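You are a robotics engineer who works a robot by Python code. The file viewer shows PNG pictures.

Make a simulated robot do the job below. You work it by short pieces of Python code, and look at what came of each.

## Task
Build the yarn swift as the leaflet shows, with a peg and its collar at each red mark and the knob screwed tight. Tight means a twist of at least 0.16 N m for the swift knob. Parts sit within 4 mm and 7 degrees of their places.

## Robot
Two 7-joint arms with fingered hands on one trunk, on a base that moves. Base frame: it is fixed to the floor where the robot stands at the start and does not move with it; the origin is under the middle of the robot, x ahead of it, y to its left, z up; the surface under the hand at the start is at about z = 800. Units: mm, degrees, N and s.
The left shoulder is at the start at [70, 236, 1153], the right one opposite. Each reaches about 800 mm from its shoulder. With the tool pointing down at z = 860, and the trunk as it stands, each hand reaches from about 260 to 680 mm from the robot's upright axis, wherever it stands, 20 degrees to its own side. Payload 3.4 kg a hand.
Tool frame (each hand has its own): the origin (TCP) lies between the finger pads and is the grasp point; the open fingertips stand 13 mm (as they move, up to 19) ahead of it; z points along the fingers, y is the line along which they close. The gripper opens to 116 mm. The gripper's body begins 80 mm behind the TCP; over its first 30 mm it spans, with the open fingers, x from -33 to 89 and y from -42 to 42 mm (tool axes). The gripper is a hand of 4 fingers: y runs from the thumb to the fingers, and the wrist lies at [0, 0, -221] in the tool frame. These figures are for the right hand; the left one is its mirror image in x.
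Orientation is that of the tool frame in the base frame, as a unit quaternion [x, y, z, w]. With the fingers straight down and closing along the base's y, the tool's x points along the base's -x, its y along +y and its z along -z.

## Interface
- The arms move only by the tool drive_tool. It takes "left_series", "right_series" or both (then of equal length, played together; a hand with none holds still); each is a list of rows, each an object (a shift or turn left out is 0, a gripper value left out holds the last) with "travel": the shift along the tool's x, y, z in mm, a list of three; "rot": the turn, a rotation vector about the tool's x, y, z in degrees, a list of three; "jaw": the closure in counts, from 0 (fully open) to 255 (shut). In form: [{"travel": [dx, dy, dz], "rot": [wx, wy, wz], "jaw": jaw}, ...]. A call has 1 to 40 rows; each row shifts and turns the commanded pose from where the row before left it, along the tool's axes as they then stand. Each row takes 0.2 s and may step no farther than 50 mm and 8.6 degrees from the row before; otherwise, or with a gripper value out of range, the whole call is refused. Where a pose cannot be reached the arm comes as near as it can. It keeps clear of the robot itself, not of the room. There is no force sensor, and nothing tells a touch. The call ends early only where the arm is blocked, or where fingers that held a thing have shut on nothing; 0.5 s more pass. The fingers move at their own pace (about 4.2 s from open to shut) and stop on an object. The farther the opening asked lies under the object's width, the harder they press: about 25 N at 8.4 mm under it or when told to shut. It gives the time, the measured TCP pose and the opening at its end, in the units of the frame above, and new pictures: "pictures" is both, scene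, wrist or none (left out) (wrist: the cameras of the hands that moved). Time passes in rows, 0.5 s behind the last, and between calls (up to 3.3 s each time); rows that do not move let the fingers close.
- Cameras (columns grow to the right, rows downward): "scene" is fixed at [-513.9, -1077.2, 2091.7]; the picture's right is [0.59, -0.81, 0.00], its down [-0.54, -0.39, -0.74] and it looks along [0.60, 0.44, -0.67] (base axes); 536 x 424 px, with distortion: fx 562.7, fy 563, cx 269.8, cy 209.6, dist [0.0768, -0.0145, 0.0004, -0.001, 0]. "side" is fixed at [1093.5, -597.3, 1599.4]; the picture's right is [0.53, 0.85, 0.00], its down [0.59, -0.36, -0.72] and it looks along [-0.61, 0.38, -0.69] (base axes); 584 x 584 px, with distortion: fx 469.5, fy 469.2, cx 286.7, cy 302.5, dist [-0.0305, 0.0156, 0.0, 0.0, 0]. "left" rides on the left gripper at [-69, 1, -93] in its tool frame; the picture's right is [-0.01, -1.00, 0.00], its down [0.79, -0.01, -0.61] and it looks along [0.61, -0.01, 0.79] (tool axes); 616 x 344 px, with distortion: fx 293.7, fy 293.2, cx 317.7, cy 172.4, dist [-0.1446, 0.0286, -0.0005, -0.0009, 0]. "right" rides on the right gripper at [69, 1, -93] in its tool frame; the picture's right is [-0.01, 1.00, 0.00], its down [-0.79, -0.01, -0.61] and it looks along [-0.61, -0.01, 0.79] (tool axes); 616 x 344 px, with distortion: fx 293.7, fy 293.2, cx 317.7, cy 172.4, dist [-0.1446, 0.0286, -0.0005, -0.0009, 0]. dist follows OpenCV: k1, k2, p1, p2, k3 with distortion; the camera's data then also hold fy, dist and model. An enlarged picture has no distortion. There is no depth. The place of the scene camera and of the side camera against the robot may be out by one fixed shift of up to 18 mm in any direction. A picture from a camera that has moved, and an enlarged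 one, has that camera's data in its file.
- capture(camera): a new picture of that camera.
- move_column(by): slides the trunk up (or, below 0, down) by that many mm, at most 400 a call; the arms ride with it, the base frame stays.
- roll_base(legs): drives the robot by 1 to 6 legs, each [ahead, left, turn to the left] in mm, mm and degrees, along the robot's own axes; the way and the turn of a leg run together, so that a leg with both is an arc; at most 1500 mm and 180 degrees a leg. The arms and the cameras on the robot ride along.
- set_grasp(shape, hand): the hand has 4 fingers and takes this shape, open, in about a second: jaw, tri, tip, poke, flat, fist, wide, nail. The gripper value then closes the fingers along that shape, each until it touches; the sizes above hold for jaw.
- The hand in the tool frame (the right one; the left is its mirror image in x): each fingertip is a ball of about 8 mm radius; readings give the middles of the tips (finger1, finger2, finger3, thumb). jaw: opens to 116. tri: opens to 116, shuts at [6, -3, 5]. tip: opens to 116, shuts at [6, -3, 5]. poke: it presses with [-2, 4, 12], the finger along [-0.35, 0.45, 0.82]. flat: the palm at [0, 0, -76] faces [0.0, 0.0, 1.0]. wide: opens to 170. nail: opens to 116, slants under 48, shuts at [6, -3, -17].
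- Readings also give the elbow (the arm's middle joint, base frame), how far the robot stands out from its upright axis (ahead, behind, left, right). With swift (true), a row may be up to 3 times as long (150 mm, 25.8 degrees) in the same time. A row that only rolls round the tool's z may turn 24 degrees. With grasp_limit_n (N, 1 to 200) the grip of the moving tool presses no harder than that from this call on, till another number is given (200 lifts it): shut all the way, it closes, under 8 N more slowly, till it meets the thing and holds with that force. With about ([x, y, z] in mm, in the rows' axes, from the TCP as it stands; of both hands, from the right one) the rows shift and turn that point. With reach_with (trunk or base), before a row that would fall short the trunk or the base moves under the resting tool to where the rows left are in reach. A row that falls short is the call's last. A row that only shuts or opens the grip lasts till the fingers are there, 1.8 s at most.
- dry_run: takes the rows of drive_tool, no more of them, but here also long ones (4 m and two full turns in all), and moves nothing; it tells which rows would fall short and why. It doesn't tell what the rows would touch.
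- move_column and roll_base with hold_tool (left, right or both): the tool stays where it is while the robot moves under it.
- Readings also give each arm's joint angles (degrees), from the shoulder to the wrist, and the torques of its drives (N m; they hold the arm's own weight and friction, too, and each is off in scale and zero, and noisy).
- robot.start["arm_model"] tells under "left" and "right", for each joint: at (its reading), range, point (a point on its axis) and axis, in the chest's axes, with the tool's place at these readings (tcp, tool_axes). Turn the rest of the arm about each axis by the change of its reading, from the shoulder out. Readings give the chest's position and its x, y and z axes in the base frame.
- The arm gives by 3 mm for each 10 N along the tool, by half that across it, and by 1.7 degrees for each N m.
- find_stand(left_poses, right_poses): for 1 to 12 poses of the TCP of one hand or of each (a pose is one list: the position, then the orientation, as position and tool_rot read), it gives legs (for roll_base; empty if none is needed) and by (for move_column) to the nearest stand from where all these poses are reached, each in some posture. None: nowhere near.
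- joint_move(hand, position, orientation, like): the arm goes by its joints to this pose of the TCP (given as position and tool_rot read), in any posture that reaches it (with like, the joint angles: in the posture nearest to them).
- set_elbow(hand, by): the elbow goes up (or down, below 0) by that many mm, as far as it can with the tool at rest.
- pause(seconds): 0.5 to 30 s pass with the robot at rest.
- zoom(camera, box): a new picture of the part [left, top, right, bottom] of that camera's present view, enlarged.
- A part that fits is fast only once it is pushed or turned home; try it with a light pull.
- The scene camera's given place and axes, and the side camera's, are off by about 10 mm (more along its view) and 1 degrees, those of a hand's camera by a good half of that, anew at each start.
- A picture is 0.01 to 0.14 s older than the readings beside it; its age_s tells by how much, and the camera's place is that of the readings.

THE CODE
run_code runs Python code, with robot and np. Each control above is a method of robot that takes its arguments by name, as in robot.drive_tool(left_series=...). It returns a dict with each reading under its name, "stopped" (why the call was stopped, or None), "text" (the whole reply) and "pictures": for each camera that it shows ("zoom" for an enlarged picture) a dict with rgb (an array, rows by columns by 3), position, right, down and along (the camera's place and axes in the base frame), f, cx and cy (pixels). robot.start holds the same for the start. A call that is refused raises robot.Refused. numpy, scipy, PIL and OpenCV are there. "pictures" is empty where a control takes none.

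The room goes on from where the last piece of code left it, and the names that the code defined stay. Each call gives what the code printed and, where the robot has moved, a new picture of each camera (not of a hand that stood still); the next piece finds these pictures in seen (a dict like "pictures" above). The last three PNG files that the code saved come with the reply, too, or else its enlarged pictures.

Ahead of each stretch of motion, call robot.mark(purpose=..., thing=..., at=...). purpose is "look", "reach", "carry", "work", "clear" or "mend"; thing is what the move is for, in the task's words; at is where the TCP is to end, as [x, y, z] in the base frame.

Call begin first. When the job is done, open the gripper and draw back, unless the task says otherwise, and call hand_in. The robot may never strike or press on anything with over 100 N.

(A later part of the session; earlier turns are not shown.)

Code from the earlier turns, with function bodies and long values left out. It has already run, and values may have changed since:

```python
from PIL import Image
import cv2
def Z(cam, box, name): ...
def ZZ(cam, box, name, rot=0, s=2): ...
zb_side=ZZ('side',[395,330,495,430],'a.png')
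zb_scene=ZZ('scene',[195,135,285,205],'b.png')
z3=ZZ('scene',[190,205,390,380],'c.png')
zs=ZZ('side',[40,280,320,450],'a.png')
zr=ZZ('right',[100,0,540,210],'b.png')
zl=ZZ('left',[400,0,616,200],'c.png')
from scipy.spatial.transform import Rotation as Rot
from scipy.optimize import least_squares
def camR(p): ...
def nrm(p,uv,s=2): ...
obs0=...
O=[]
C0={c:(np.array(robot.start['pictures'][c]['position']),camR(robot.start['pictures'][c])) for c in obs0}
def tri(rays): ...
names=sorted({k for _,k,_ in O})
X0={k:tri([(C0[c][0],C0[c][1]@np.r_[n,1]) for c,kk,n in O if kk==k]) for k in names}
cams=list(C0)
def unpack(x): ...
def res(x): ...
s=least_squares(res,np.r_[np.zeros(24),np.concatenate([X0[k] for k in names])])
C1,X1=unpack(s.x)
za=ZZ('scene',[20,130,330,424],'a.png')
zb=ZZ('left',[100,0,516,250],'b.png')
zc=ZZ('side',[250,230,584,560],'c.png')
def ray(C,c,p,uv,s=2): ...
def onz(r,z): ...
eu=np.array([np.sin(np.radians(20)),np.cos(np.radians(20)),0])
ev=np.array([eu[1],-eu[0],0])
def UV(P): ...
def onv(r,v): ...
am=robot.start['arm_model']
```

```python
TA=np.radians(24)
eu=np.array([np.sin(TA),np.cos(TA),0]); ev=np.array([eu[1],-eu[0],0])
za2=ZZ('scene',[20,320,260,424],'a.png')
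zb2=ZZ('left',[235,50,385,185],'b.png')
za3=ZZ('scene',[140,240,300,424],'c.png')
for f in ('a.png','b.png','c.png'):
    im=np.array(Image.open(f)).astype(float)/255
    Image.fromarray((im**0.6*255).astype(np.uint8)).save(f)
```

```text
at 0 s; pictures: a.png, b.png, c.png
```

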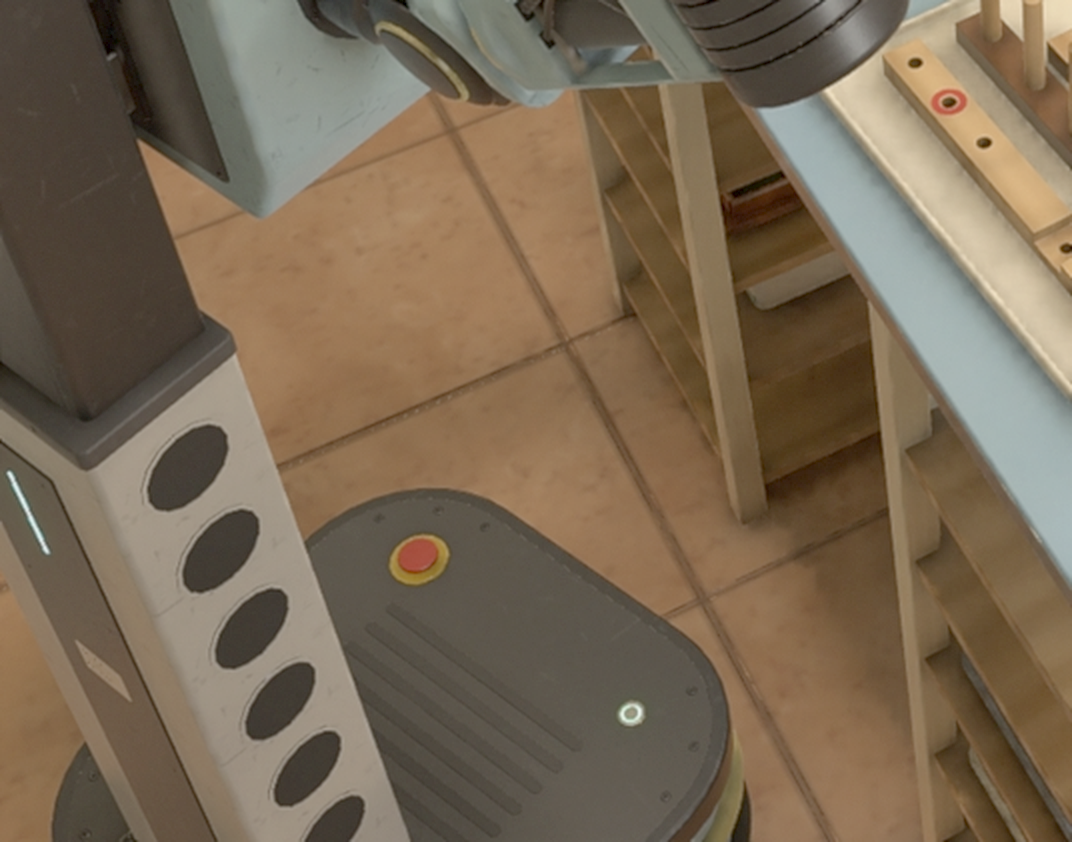

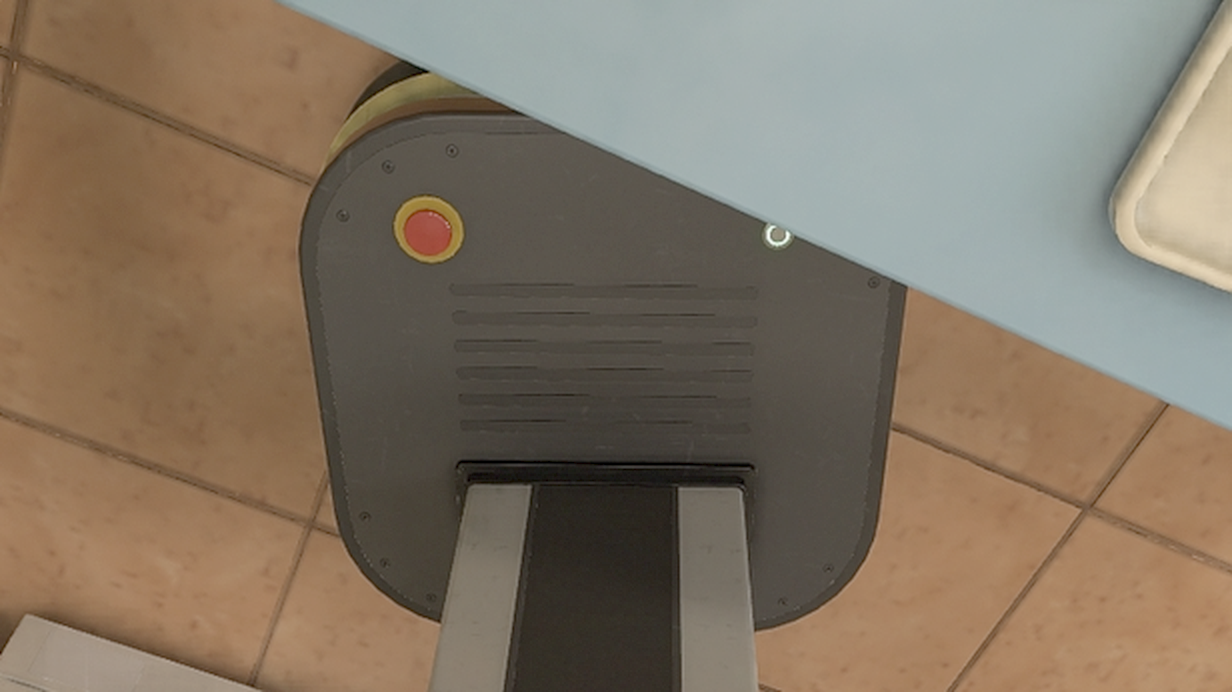

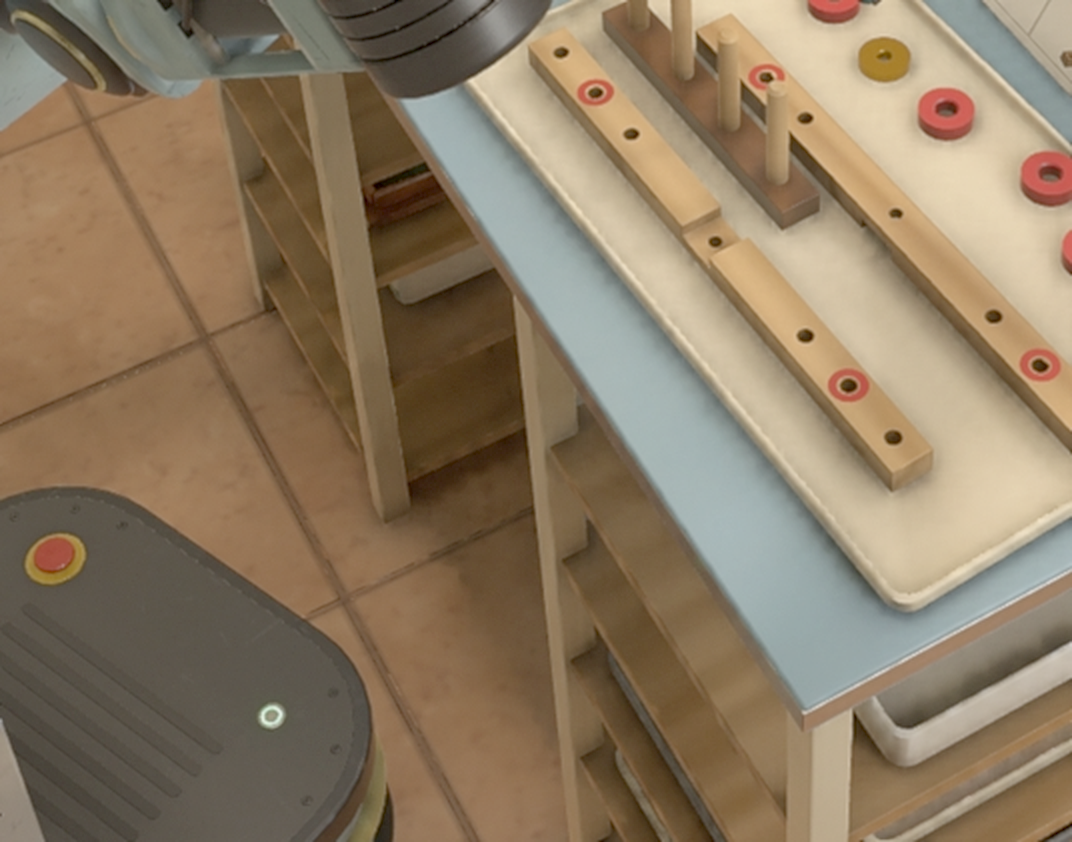

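```python
for uv in [(300,250),(330,165),(420,115),(520,113),(335,500),(360,580),(430,620),(905,290),(875,540),(770,630)]:
    print(uv,onz(ray(C1,'left',zb2,uv),228))
print(onz(ray(C1,'left',zb2,(405,62)),25),onz(ray(C1,'left',zb2,(350,115)),25))
for uv in [(388,520),(583,842),(258,310)]: print(uv,UV(onz(ray(C1,'scene',za3,uv),0)))
for uv in [(514,295),(583,840),(388,520),(320,80),(805,730)]: print(uv,UV(onv(ray(C1,'scene',za3,uv),382)))

def fk(h,dq):
    m=am[h]; T=np.eye(4); pts=[]; axs=[]
    for i in range(7):
        p=np.array(m['point'][i]);a=np.array(m['axis'][i]);a=a/np.linalg.norm(a)
        pts.append(T[:3,:3]@p+T[:3,3]); axs.append(T[:3,:3]@a)
        R=cv2.Rodrigues(a*np.radians(dq[i]-m['at'][i]))[0]
        M=np.eye(4);M[:3,:3]=R;M[:3,3]=p-R@p;T=T@M
    return T[:3,:3]@np.array(m['tcp'])+T[:3,3], T[:3,:3]@np.array(m['tool_axes']).T, np.array(pts), np.array(axs)
def Rdown(yaw):
    return Rot.from_euler('z',yaw,degrees=True).as_matrix()@np.diag([-1.,1,-1])
def ik(h,P,R,q0,it=60):
    rg=np.array(am[h]['range']);q=np.array(q0,float);mid=rg.mean(1);hw=(rg[:,1]-rg[:,0])/2
    for k in range(it):
        p,Rc,pts,axs=fk(h,q)
        e=np.r_[(P-p)/300,Rot.from_matrix(R@Rc.T).as_rotvec()]
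        J=np.vstack([np.cross(axs,p-pts).T/300,axs.T])
        Ji=J.T@np.linalg.inv(J@J.T+1e-3*np.eye(6))
        g=-((q-mid)/hw)**5*0.2
        d=Ji@e+(np.eye(7)-Ji@J)@g*(k<it-10)
        n=np.abs(d).max(); 
        if n>0.3:d*=0.3/n
        q=np.clip(q+np.degrees(d),rg[:,0],rg[:,1])
    p,Rc,pts,axs=fk(h,q)
    return q,np.linalg.norm(P-p),np.degrees(Rot.from_matrix(R@Rc.T).magnitude()),pts[3]
print(fk('right',[0,0,0,2,0,0,0])[:3]); print(fk('right',[90,0,0,2,0,90,0])[:2])
```

```text
(300, 250) [124.82 211.59 228.  ]
(330, 165) [186.15 182.88 228.  ]
(420, 115) [220.88 118.4  228.  ]
(520, 113) [223.11  51.28 228.  ]
(335, 500) [-83.72 211.7  228.  ]
(360, 580) [-161.47  200.3   228.  ]
(430, 620) [-202.11  145.61  228.  ]
(905, 290) [ 100.33 -221.51  228.  ]
(875, 540) [-116.14 -222.42  228.  ]
(770, 630) [-208.91 -142.68  228.  ]
[197.37 158.4   25.  ] [155.23 206.64  25.  ]
(388, 520) [223.03 378.12   0.  ]
(583, 842) [-154.34  390.67    0.  ]
(258, 310) [518.22 365.89   0.  ]
(514, 295) [-148.4   382.    723.64]
(583, 840) [-176.41  382.     47.56]
(388, 520) [236.64 382.   -20.08]
(320, 80) [219.01 382.   597.05]
(805, 730) [-525.96  382.    741.44]
(array([  87.62, -235.5 , -798.45]), array([[-0.  ,  1.  ,  0.04],
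       [ 1.  ,  0.  , -0.  ],
       [-0.  ,  0.04, -1.  ]]), array([[  67.3 , -167.2 ,    0.5 ],
       [  67.3 , -234.1 ,    0.6 ],
       [  67.53, -234.24,  -81.52],
       [  96.68, -234.53, -272.88],
       [  71.63, -234.76, -371.04],
       [  79.39, -235.17, -577.2 ],
       [  81.44, -235.19, -632.16]]))
(array([ 636.88, -233.74,  233.95]), array([[ 0.  , -1.  , -0.04],
       [ 1.  , -0.  ,  0.  ],
       [-0.  , -0.04,  1.  ]]))
at 0 s; pictures: none, as the robot has not moved
```

```python
_=ZZ('side',[95,170,205,275],'a.png')
_=ZZ('scene',[145,85,220,165],'b.png')
zk=ZZ('side',[55,380,150,440],'c.png')
```

```text
at 0 s; pictures: a.png, b.png, c.png
```

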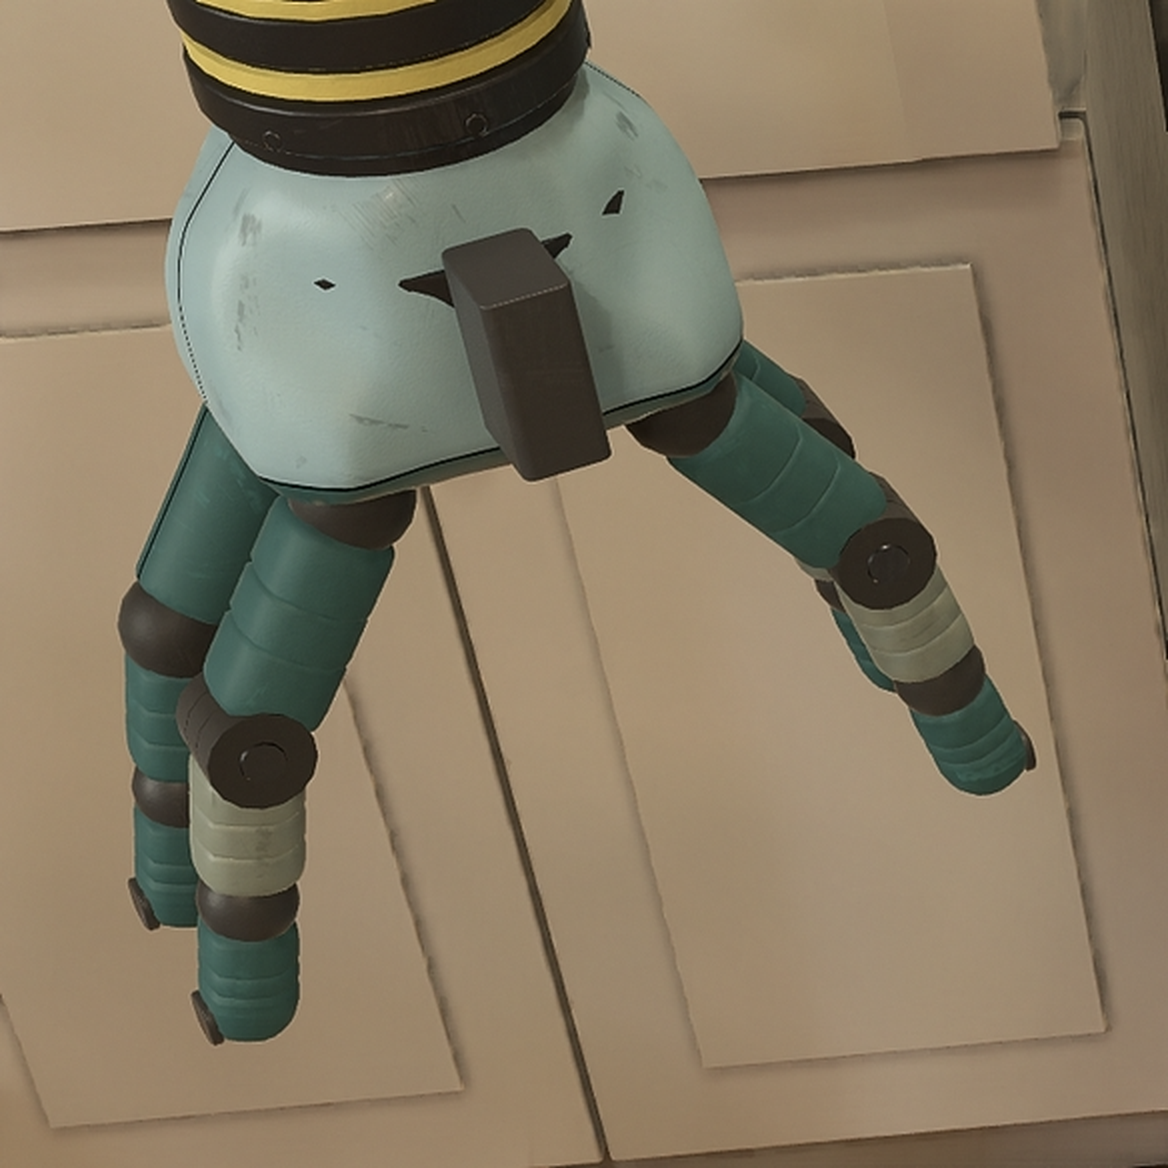

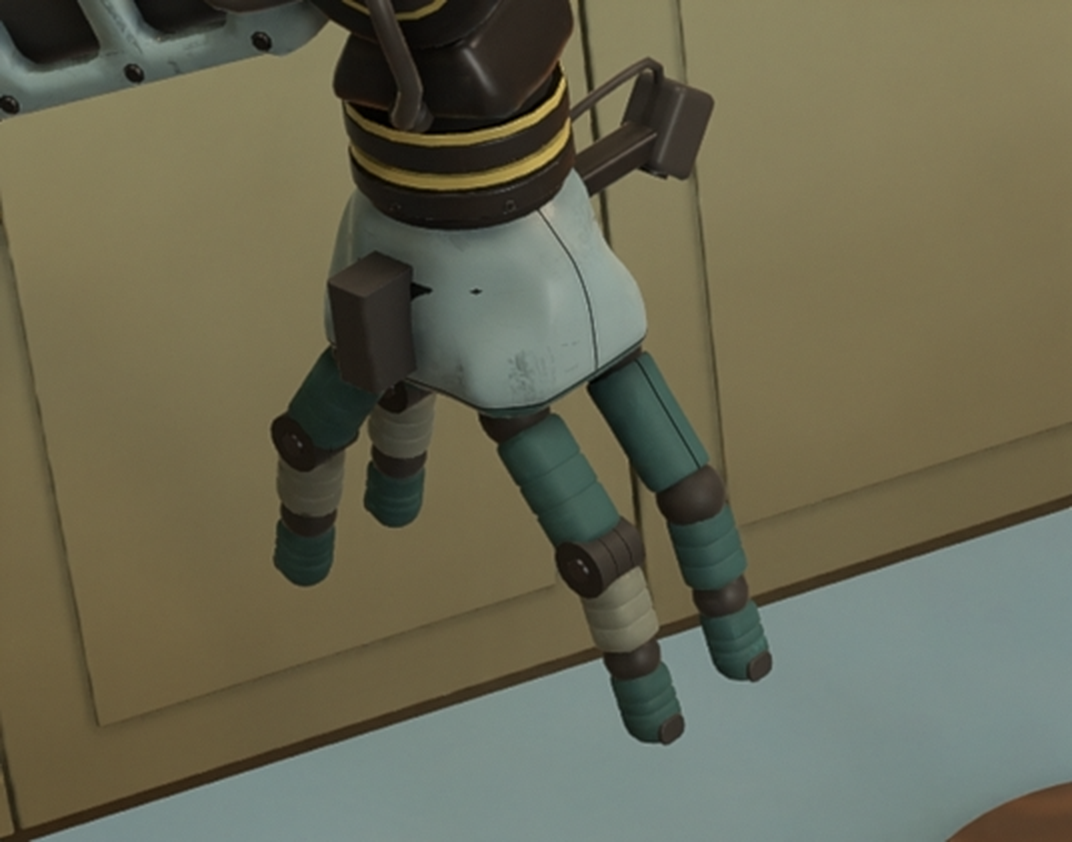

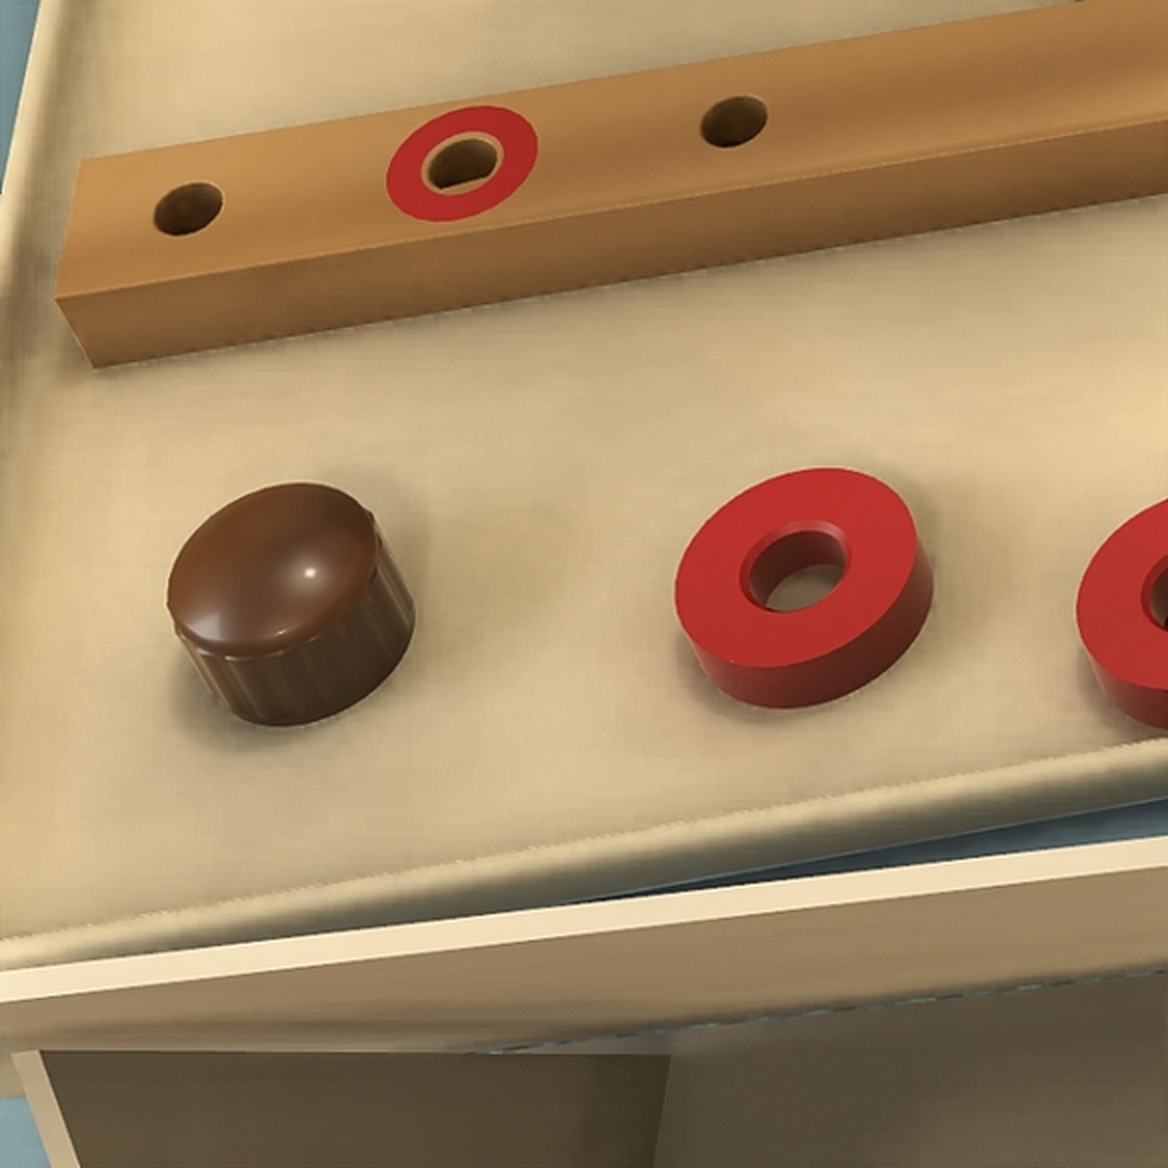

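```python
INTR={c:robot.start['pictures'][c] for c in ('scene','side','right','left')}
SZ={'scene':(536,424),'side':(584,584),'right':(616,344),'left':(616,344)}
def rawpix(c,pose,P):
    q=pose[1].T@(np.array(P,float)-pose[0]); x,y=q[:2]/q[2]; I=INTR[c];k1,k2,p1,p2,k3=I['dist'];r2=x*x+y*y
    f=1+k1*r2+k2*r2*r2
    return np.array([I['f']*(x*f+2*p1*x*y+p2*(r2+2*x*x))+I['cx'],I['fy']*(y*f+p1*(r2+2*y*y)+2*p2*x*y)+I['cy']]),q[2]
def zoomat(c,pose,P,size):
    uv,d=rawpix(c,pose,P); h=max(size/2*INTR[c]['f']/d,6); W,H=SZ[c]
    box=[max(0,uv[0]-h),max(0,uv[1]-h),min(W,uv[0]+h),min(H,uv[1]+h)]
    p=robot.zoom(camera=c,box=[int(round(b)) for b in box])['pictures']['zoom']; p['cam']=c; p['pose']=pose
    return p
def proj(p,P,pose=None):
    pose=pose or p['pose']; q=(np.array(P,float)-pose[0])@pose[1]
    return q[...,:2]/q[...,2:]*p['f']+[p['cx'],p['cy']]
def crop(p,P,size,out=300,pts=None,gam=1):
    uv=proj(p,P); d=(np.array(P)-p['pose'][0])@p['pose'][1][:,2]; s=out/(size*p['f']/d)
    M=np.array([[s,0,(out-1)/2-s*uv[0]],[0,s,(out-1)/2-s*uv[1]]])
    im=cv2.warpAffine(p['rgb'],M,(out,out),flags=cv2.INTER_CUBIC)
    if gam!=1: im=((im/255.)**gam*255).astype(np.uint8)
    for pp,col in (pts or []):
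        for q in np.reshape(pp,(-1,2)):
            w=M@np.r_[q,1]
            if np.all(np.isfinite(w)) and np.abs(w).max()<5000: cv2.circle(im,(int(round(w[0]*16)),int(round(w[1]*16))),14,col,-1,cv2.LINE_AA,4)
    return im
def mont(ims,name,cols=4):
    while len(ims)%cols: ims=ims+[np.zeros_like(ims[0])]
    Image.fromarray(np.vstack([np.hstack(ims[i:i+cols]) for i in range(0,len(ims),cols)])).save(name)
ims=[]
for c in ('side','scene','right','left'):
    for k in ('L2','L5','U2','U5'):
        try:
            p=zoomat(c,C1[c],X1[k],40); ims.append(crop(p,X1[k],36)); print(c,k,p['f'],p['rgb'].shape)
        except Exception as e: ims.append(np.zeros((300,300,3),np.uint8)); print(c,k,str(e)[:80])
mont(ims,'a.png')
ims=[]
for c in ('side','scene','right','left'):
    for k in ('P1','P2','P3','P4'):
        P=X1[k]-[0,0,75]
        try:
            p=zoomat(c,C1[c],P,45); ims.append(crop(p,P,45,gam=0.7))
        except Exception as e: ims.append(np.zeros((300,300,3),np.uint8)); print(c,k,str(e)[:80])
mont(ims,'b.png')
_=ZZ('scene',[372,232,412,275],'c.png')
```

```text
side L2 7136.3 (584, 584, 3)
side L5 7136.3 (584, 584, 3)
side U2 7136.3 (584, 584, 3)
side U5 7136.3 (584, 584, 3)
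scene L2 8900.6 (421, 536, 3)
scene L5 8900.6 (421, 536, 3)
scene U2 8900.6 (421, 536, 3)
scene U5 8900.6 (421, 536, 3)
right L2 2645.0 (346, 616, 3)
right L5 -8 is not a number from 0 to 344
right U2 3271.8 (346, 616, 3)
right U5 2410.8 (346, 616, 3)
left L2 2946.5 (346, 616, 3)
left L5 3427.6 (346, 616, 3)
left U2 2290.3 (346, 616, 3)
left U5 650 is not a number from 0 to 616
at 0 s; pictures: a.png, b.png, c.png
```

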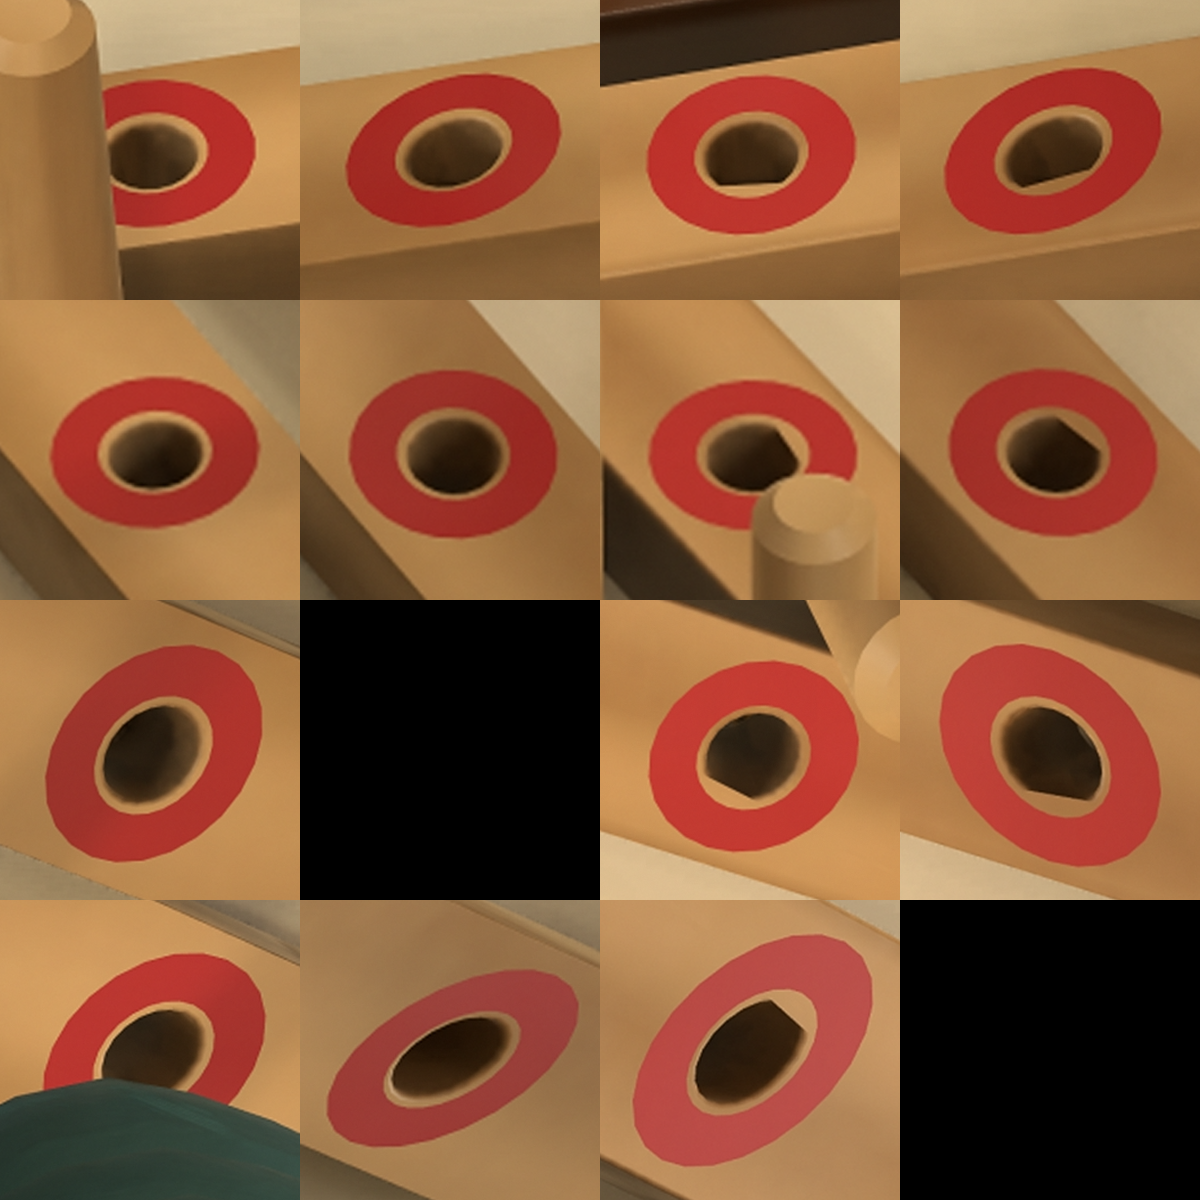

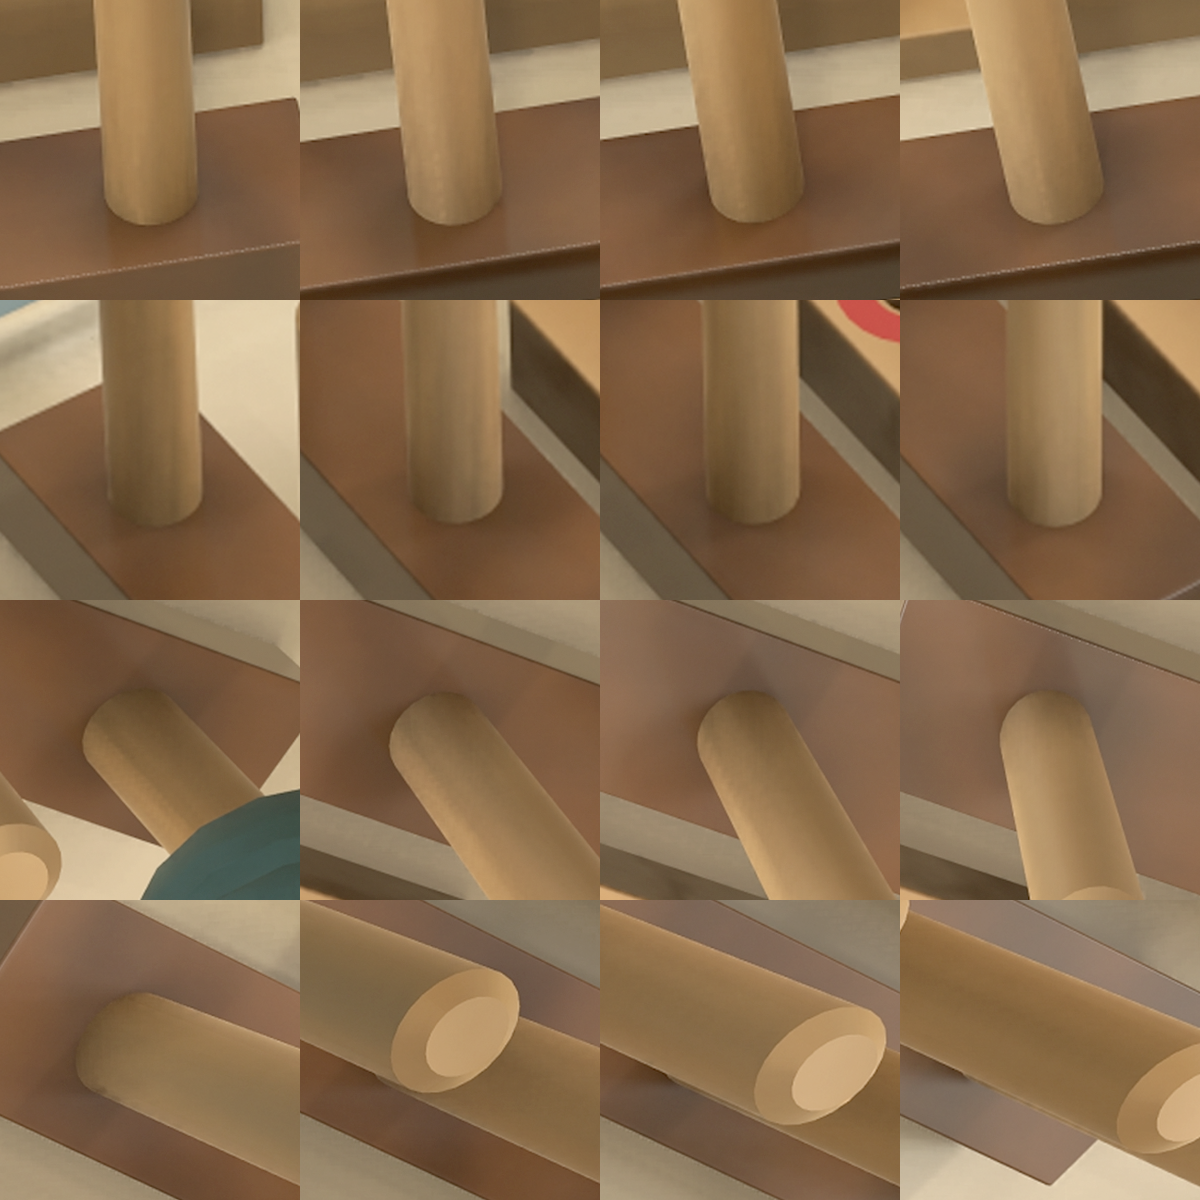

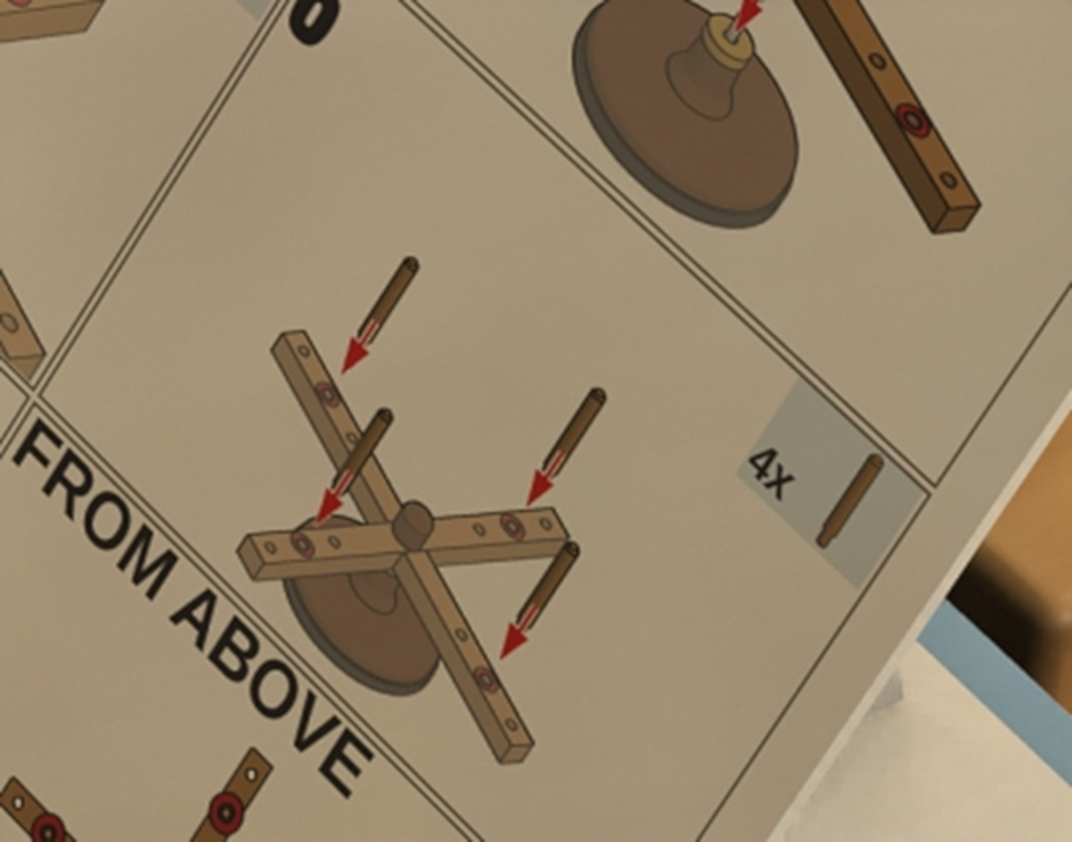

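```python
from scipy.ndimage import map_coordinates, gaussian_filter, gaussian_filter1d
def basis(n):
    n=np.array(n,float);n/=np.linalg.norm(n);a=np.array([1.,0,0])-n*n[0];a/=np.linalg.norm(a);return a,np.cross(n,a),n
def circ(P,r,n=(0,0,1),N=72,ang=None):
    a,b,n=basis(n);t=np.linspace(0,2*np.pi,N,endpoint=False) if ang is None else np.radians(ang)
    return np.array(P)+r*(np.outer(np.cos(t),a)+np.outer(np.sin(t),b))
def feat(p,mode):
    key='_f'+mode
    if key not in p:
        im=p['rgb'].astype(float)
        if mode=='red': f=((im[...,0]-im[...,1])/(im[...,0]+im[...,1]+10)*200)[...,None]
        elif mode=='yel': f=((im[...,1]-im[...,2])/(im[...,1]+im[...,2]+10)*200)[...,None]
        elif mode=='log': f=np.log(im+8)*80
        else: f=im
        p[key]=gaussian_filter(f,(1,1,0))
    return p[key]
def samp(f,uv):
    return np.stack([map_coordinates(f[...,k],[uv[...,1],uv[...,0]],order=1,cval=np.nan) for k in range(f.shape[2])],-1)
def edges_along(p,uv0,nv,wpx,mode='rgb',thr=0.5,sign=0):
    t=np.arange(-wpx,wpx+0.01,0.5); uv=uv0[:,None,:]+t[None,:,None]*nv[:,None,:]
    tv=np.c_[-nv[:,1],nv[:,0]]
    f=feat(p,mode); v=np.mean([samp(f,uv+k*tv[:,None,:]) for k in (-1.5,0,1.5)],0)
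    g=np.gradient(v,0.5,axis=1)
    g=np.linalg.norm(g,axis=2) if sign==0 else sign*g.mean(2)
    out=np.full((len(uv0),2),np.nan)
    for i in range(len(uv0)):
        if np.any(np.isnan(g[i])): continue
        gi=gaussian_filter1d(g[i],1.5);j=np.argmax(gi)
        if j<1 or j>len(t)-2 or gi[j]<thr: continue
        d=(gi[j-1]-gi[j+1])/(2*(gi[j-1]-2*gi[j]+gi[j+1]));out[i]=uv0[i]+(t[j]+0.5*d)*nv[i]
    return out
def circ_edges(p,P,r,w=1.5,mode='rgb',n=(0,0,1),ang=None,thr=0.5,sign=0):
    ang=np.arange(0,360,5.) if ang is None else np.array(ang,float)
    uv=proj(p,circ(P,r,n,ang=ang));tv=proj(p,circ(P,r,n,ang=ang+1))-proj(p,circ(P,r,n,ang=ang-1))
    nv=np.c_[tv[:,1],-tv[:,0]];nv/=np.linalg.norm(nv,axis=1)[:,None]
    nv*=np.sign(np.sum(nv*(uv-proj(p,P)),1))[:,None]
    d=(np.array(P)-p['pose'][0])@p['pose'][1][:,2]
    e=edges_along(p,uv,nv,max(2.5,w*p['f']/d),mode,thr,sign); return e[~np.isnan(e[:,0])]
def rays(p,uv,pose=None):
    pose=pose or p['pose'];uv=np.array(uv,float)
    d=np.concatenate([(uv-[p['cx'],p['cy']])/p['f'],np.ones(uv.shape[:-1]+(1,))],-1)@pose[1].T
    return pose[0],d
def backp(p,uv,P,n=(0,0,1),pose=None):
    o,d=rays(p,uv,pose);n=np.array(n,float); return o+d*(((np.array(P)-o)@n)/(d@n))[...,None]
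def fitcirc(p,P,r,mode='rgb',ws=(1.5,0.8,0.5),fixr=False,ang=None,sign=0,n=(0,0,1)):
    P=np.array(P,float);a,b,n=basis(n)
    for w in ws:
        e=circ_edges(p,P,r,w,mode,n=n,ang=ang,sign=sign)
        if len(e)<8: return None
        Q=backp(p,e,P,n)-P;Q=np.c_[Q@a,Q@b]
        s=least_squares(lambda x:np.r_[np.linalg.norm(Q-x[:2],axis=1)-(r if fixr else x[2]),1e-3*(x[2]-r)],[0,0,r],loss='cauchy',f_scale=0.12)
        P=P+s.x[0]*a+s.x[1]*b; r=r if fixr else s.x[2]
    inl=np.abs(s.fun[:-1])<0.25
    return dict(P=P,r=r,e=e[inl],n=int(inl.sum()),rms=float(np.sqrt(np.mean(s.fun[:-1][inl]**2))) if inl.any() else 9)
def az(p,P):
    d=p['pose'][0]-P;return np.degrees(np.arctan2(d[1],d[0]))
FE={}
for k in ('L2','L5','U2','U5'): FE[k]=(12.5,'red',-1)
for k in ('L1','L3','L4','L6','U1','U3','U4','U6'): FE[k]=(5.5,'rgb',1)
for k in ('LC','UC'): FE[k]=(4.7,'rgb',1)
for k in ('C1','C2','C3','C4'): FE[k]=(18.5,'rgb',0)
FE['W']=(17,'rgb',0)
for k in ('P1','P2','P3','P4'): FE[k]=(4.6,'rgb',-1)
FE['S']=(2.7,'rgb',0)
F0={}
for c,fn in (('side','a.png'),('scene','b.png'),('right','c.png'),('left',None)):
    ims=[]
    for k,(r,mode,sg) in FE.items():
        try: p=zoomat(c,C1[c],X1[k],60)
        except Exception as e: continue
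        f=fitcirc(p,X1[k],r,mode,sign=sg)
        if f is None: continue
        F0[c,k]=(p,f); print(c,k,f['P']-X1[k],'r %.2f n %d rms %.2f'%(f['r'],f['n'],f['rms']))
        im=crop(p,f['P'],r*2.6,200,[(f['e'],(0,255,0))]);cv2.putText(im,k,(2,14),0,0.5,(255,255,255));ims.append(im)
    if fn: mont(ims,fn,6)
```

```text
side L2 [ 0.56 -0.06  0.  ] r 12.34 n 47 rms 0.05
side L5 [0.2  0.38 0.  ] r 12.40 n 72 rms 0.05
side U2 [ 0.7  -0.16  0.  ] r 12.41 n 72 rms 0.04
side U5 [0.27 0.33 0.  ] r 12.42 n 72 rms 0.05
side L1 [2.   2.72 0.  ] r 8.72 n 14 rms 0.06
side L3 [0.64 0.09 0.  ] r 5.56 n 72 rms 0.04
side L4 [0.41 0.18 0.  ] r 5.55 n 72 rms 0.05
side L6 [0.72 0.21 0.  ] r 5.52 n 71 rms 0.07
side U1 [ 0.57 -0.22  0.  ] r 5.56 n 72 rms 0.06
side U3 [ 0.68 -0.1   0.  ] r 5.57 n 72 rms 0.05
side U4 [0.81 0.2  0.  ] r 5.53 n 70 rms 0.07
side U6 [0.92 0.6  0.  ] r 5.54 n 71 rms 0.05
side LC [0.59 0.26 0.  ] r 4.66 n 58 rms 0.05
side UC [ 0.52 -0.08  0.  ] r 4.66 n 72 rms 0.04
side C1 [ 0.03 -0.37  0.  ] r 19.08 n 72 rms 0.04
side C2 [ 0.02 -0.63  0.  ] r 19.07 n 72 rms 0.04
side C3 [-0.18 -0.48  0.  ] r 19.06 n 72 rms 0.04
side C4 [-0.34 -0.25  0.  ] r 19.07 n 72 rms 0.04
side W [ 0.41 -0.59  0.  ] r 18.05 n 72 rms 0.05
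side P1 [-0.76  0.59  0.  ] r 4.44 n 36 rms 0.05
side P2 [-0.74  0.77  0.  ] r 4.46 n 39 rms 0.08
side P3 [-1.14  0.83  0.  ] r 4.52 n 35 rms 0.06
side P4 [-1.07  0.34  0.  ] r 4.49 n 35 rms 0.06
side S [-0.    0.63  0.  ] r 3.02 n 64 rms 0.04
scene L2 [ 0.06 -0.71  0.  ] r 12.34 n 72 rms 0.05
scene L5 [-0.21 -0.64  0.  ] r 12.37 n 72 rms 0.04
scene U2 [-0.46 -0.78  0.  ] r 12.35 n 59 rms 0.04
scene U5 [-0.05 -0.5   0.  ] r 12.38 n 72 rms 0.04
scene L1 [-0.07 -0.79  0.  ] r 5.55 n 72 rms 0.07
scene L3 [-0.39 -0.62  0.  ] r 5.56 n 72 rms 0.07
scene L4 [-0.14 -0.78  0.  ] r 5.56 n 72 rms 0.06
scene L6 [-0.11 -1.05  0.  ] r 5.57 n 72 rms 0.06
scene U3 [-0.53 -0.74  0.  ] r 5.56 n 70 rms 0.08
scene U4 [-0.88 -0.91  0.  ] r 5.56 n 72 rms 0.07
scene U6 [-0.57 -0.65  0.  ] r 5.56 n 72 rms 0.06
scene LC [-0.06 -0.49  0.  ] r 4.70 n 70 rms 0.08
scene UC [-0.51 -0.82  0.  ] r 4.69 n 70 rms 0.07
scene C1 [-0.22 -0.6   0.  ] r 18.97 n 59 rms 0.06
scene C2 [-0.17 -0.9   0.  ] r 18.99 n 71 rms 0.05
scene C3 [-0.95 -0.87  0.  ] r 19.00 n 71 rms 0.05
scene C4 [-0.32 -0.57  0.  ] r 19.00 n 72 rms 0.06
scene W [-1.11 -1.07  0.  ] r 17.98 n 72 rms 0.05
scene P1 [0.6  0.05 0.  ] r 4.29 n 30 rms 0.05
scene P2 [1.09 0.46 0.  ] r 4.15 n 31 rms 0.07
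scene P3 [0.82 0.52 0.  ] r 4.24 n 33 rms 0.06
scene P4 [ 0.98 -0.21  0.  ] r 4.60 n 36 rms 0.05
scene S [-0.54 -0.58  0.  ] r 2.95 n 62 rms 0.06
right L2 [0.68 0.49 0.  ] r 12.43 n 72 rms 0.04
right U2 [1.02 0.6  0.  ] r 12.45 n 72 rms 0.03
right U5 [ 0.92 -0.27  0.  ] r 12.51 n 72 rms 0.03
right L1 [0.68 0.57 0.  ] r 5.56 n 72 rms 0.06
right L3 [0.38 0.7  0.  ] r 5.60 n 72 rms 0.04
right U1 [0.92 0.58 0.  ] r 5.59 n 72 rms 0.07
right U3 [0.98 0.51 0.  ] r 5.62 n 72 rms 0.06
right U4 [0.45 0.12 0.  ] r 5.68 n 72 rms 0.06
right U6 [0.62 0.08 0.  ] r 5.65 n 72 rms 0.06
right LC [0.58 0.36 0.  ] r 4.93 n 68 rms 0.08
right UC [0.77 0.09 0.  ] r 4.82 n 72 rms 0.04
right C1 [2.16 0.68 0.  ] r 19.18 n 72 rms 0.04
right C2 [ 1.93 -0.19  0.  ] r 19.18 n 72 rms 0.04
right C3 [ 1.28 -0.27  0.  ] r 19.19 n 72 rms 0.06
right C4 [ 1.45 -0.51  0.  ] r 19.19 n 72 rms 0.06
right W [1.25 0.21 0.  ] r 18.14 n 71 rms 0.04
right P2 [1.84 1.87 0.  ] r 4.52 n 51 rms 0.06
right P3 [1.35 1.66 0.  ] r 4.53 n 50 rms 0.03
right P4 [1.04 0.79 0.  ] r 4.54 n 52 rms 0.01
right S [-0.38  0.31  0.  ] r 2.07 n 55 rms 0.12
left L2 [-0.93 -0.66  0.  ] r 12.53 n 50 rms 0.05
left L5 [-1.19 -1.    0.  ] r 12.51 n 72 rms 0.06
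left U2 [-0.3  -0.34  0.  ] r 12.51 n 72 rms 0.05
left L1 [-0.84 -0.53  0.  ] r 5.67 n 72 rms 0.04
left L3 [-1.04 -0.36  0.  ] r 5.68 n 70 rms 0.06
left L4 [-1.13 -1.14  0.  ] r 5.72 n 71 rms 0.07
left L6 [-0.9  -1.28  0.  ] r 5.74 n 61 rms 0.09
left U1 [-0.49 -0.38  0.  ] r 5.71 n 72 rms 0.04
left U3 [-0.42 -0.42  0.  ] r 5.74 n 72 rms 0.07
left LC [-0.94 -0.66  0.  ] r 4.79 n 71 rms 0.06
left UC [-0.42 -0.89  0.  ] r 4.94 n 72 rms 0.09
left C2 [ 0.08 -1.67  0.  ] r 19.24 n 26 rms 0.03
left P1 [-1.02 -1.02  0.  ] r 4.51 n 48 rms 0.01
left P2 [-0.85 -1.65  0.  ] r 4.62 n 56 rms 0.08
left P3 [-1.31 -1.79  0.  ] r 4.57 n 61 rms 0.06
left P4 [-1.17 -1.63  0.  ] r 3.96 n 38 rms 0.11
at 0 s; pictures: a.png, b.png, c.png
```

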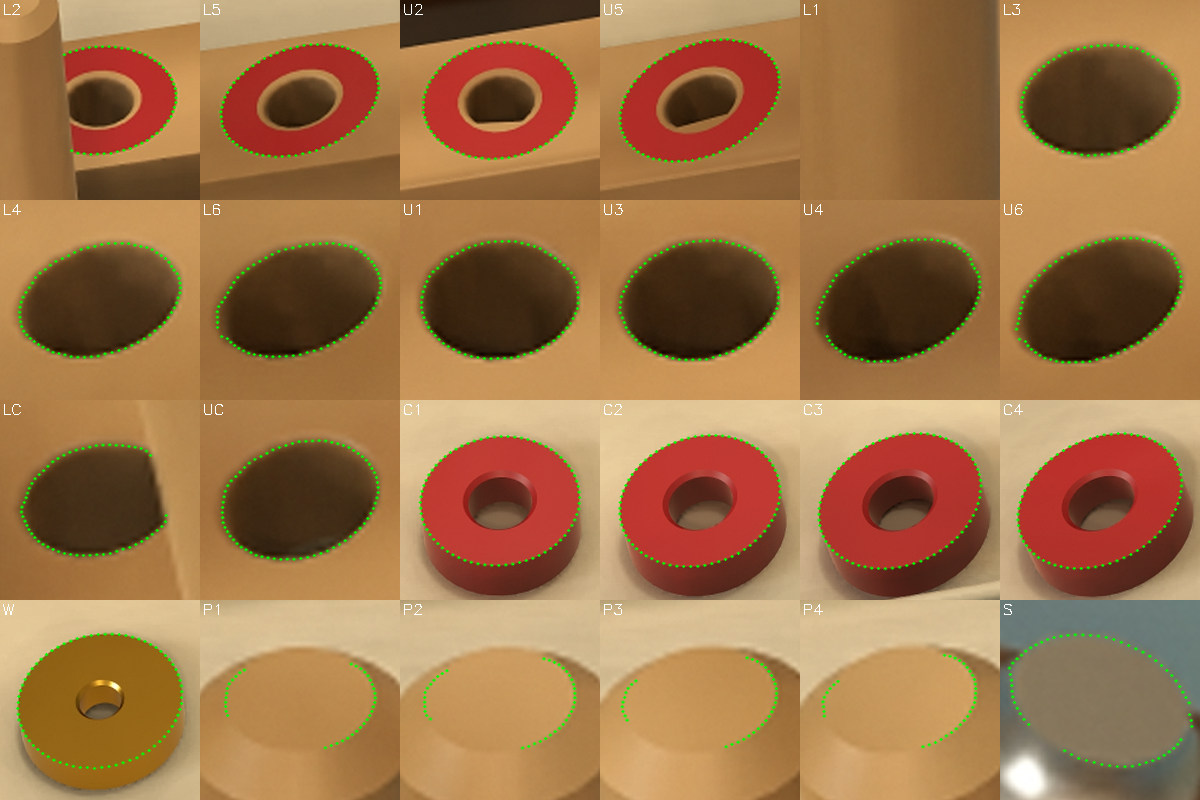

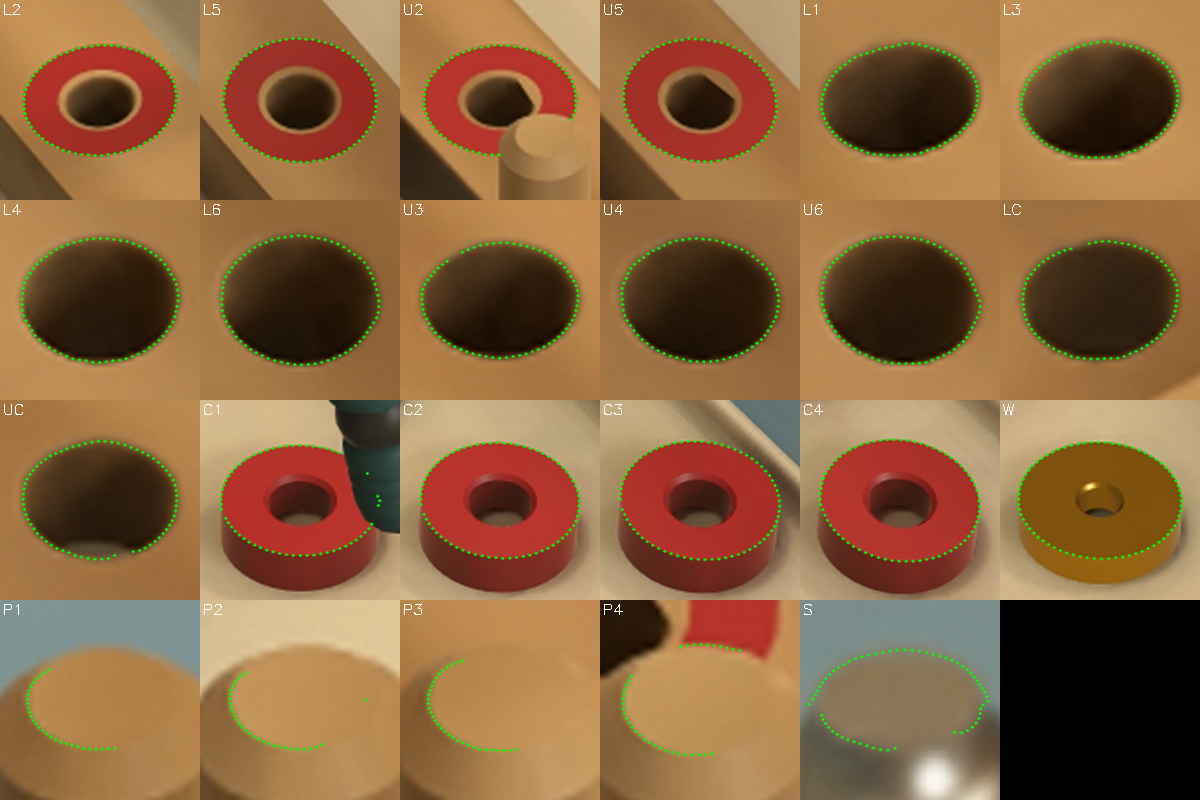

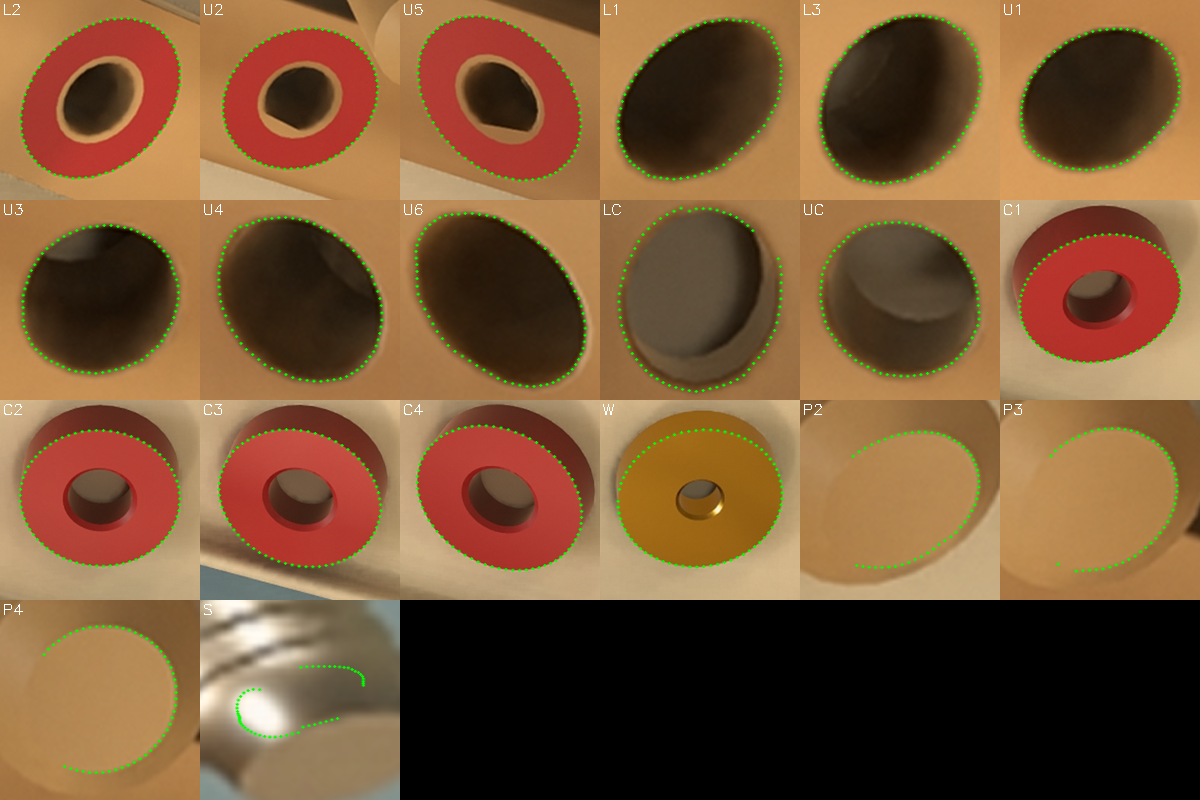

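```python
for sz in (40,100,400):
    p=zoomat('side',C1['side'],X1['U2'],sz); f=fitcirc(p,X1['U2'],12.4,'red',sign=-1); q=C1['side'][1].T@(f['P']-C1['side'][0]); print(sz,p['f'],q[:2]/q[2]*1000)
_zoomat=zoomat
def zoomat(c,pose,P,size):
    p=_zoomat(c,pose,P,size); p['cx']-=0.5; p['cy']-=0.5; return p
for sz in (40,100,400):
    p=zoomat('side',C1['side'],X1['U2'],sz); f=fitcirc(p,X1['U2'],12.4,'red',sign=-1); q=C1['side'][1].T@(f['P']-C1['side'][0]); print(sz,p['f'],q[:2]/q[2]*1000)
```

```text
40 7136.3 [-118.74  108.79]
100 5946.9 [-118.81  108.73]
400 1473.9 [-118.93  108.57]
40 7136.3 [-118.67  108.86]
100 5946.9 [-118.73  108.81]
400 1473.9 [-118.59  108.91]
at 0 s; pictures: 145_zoom.png, 146_zoom.png, 147_zoom.png
```

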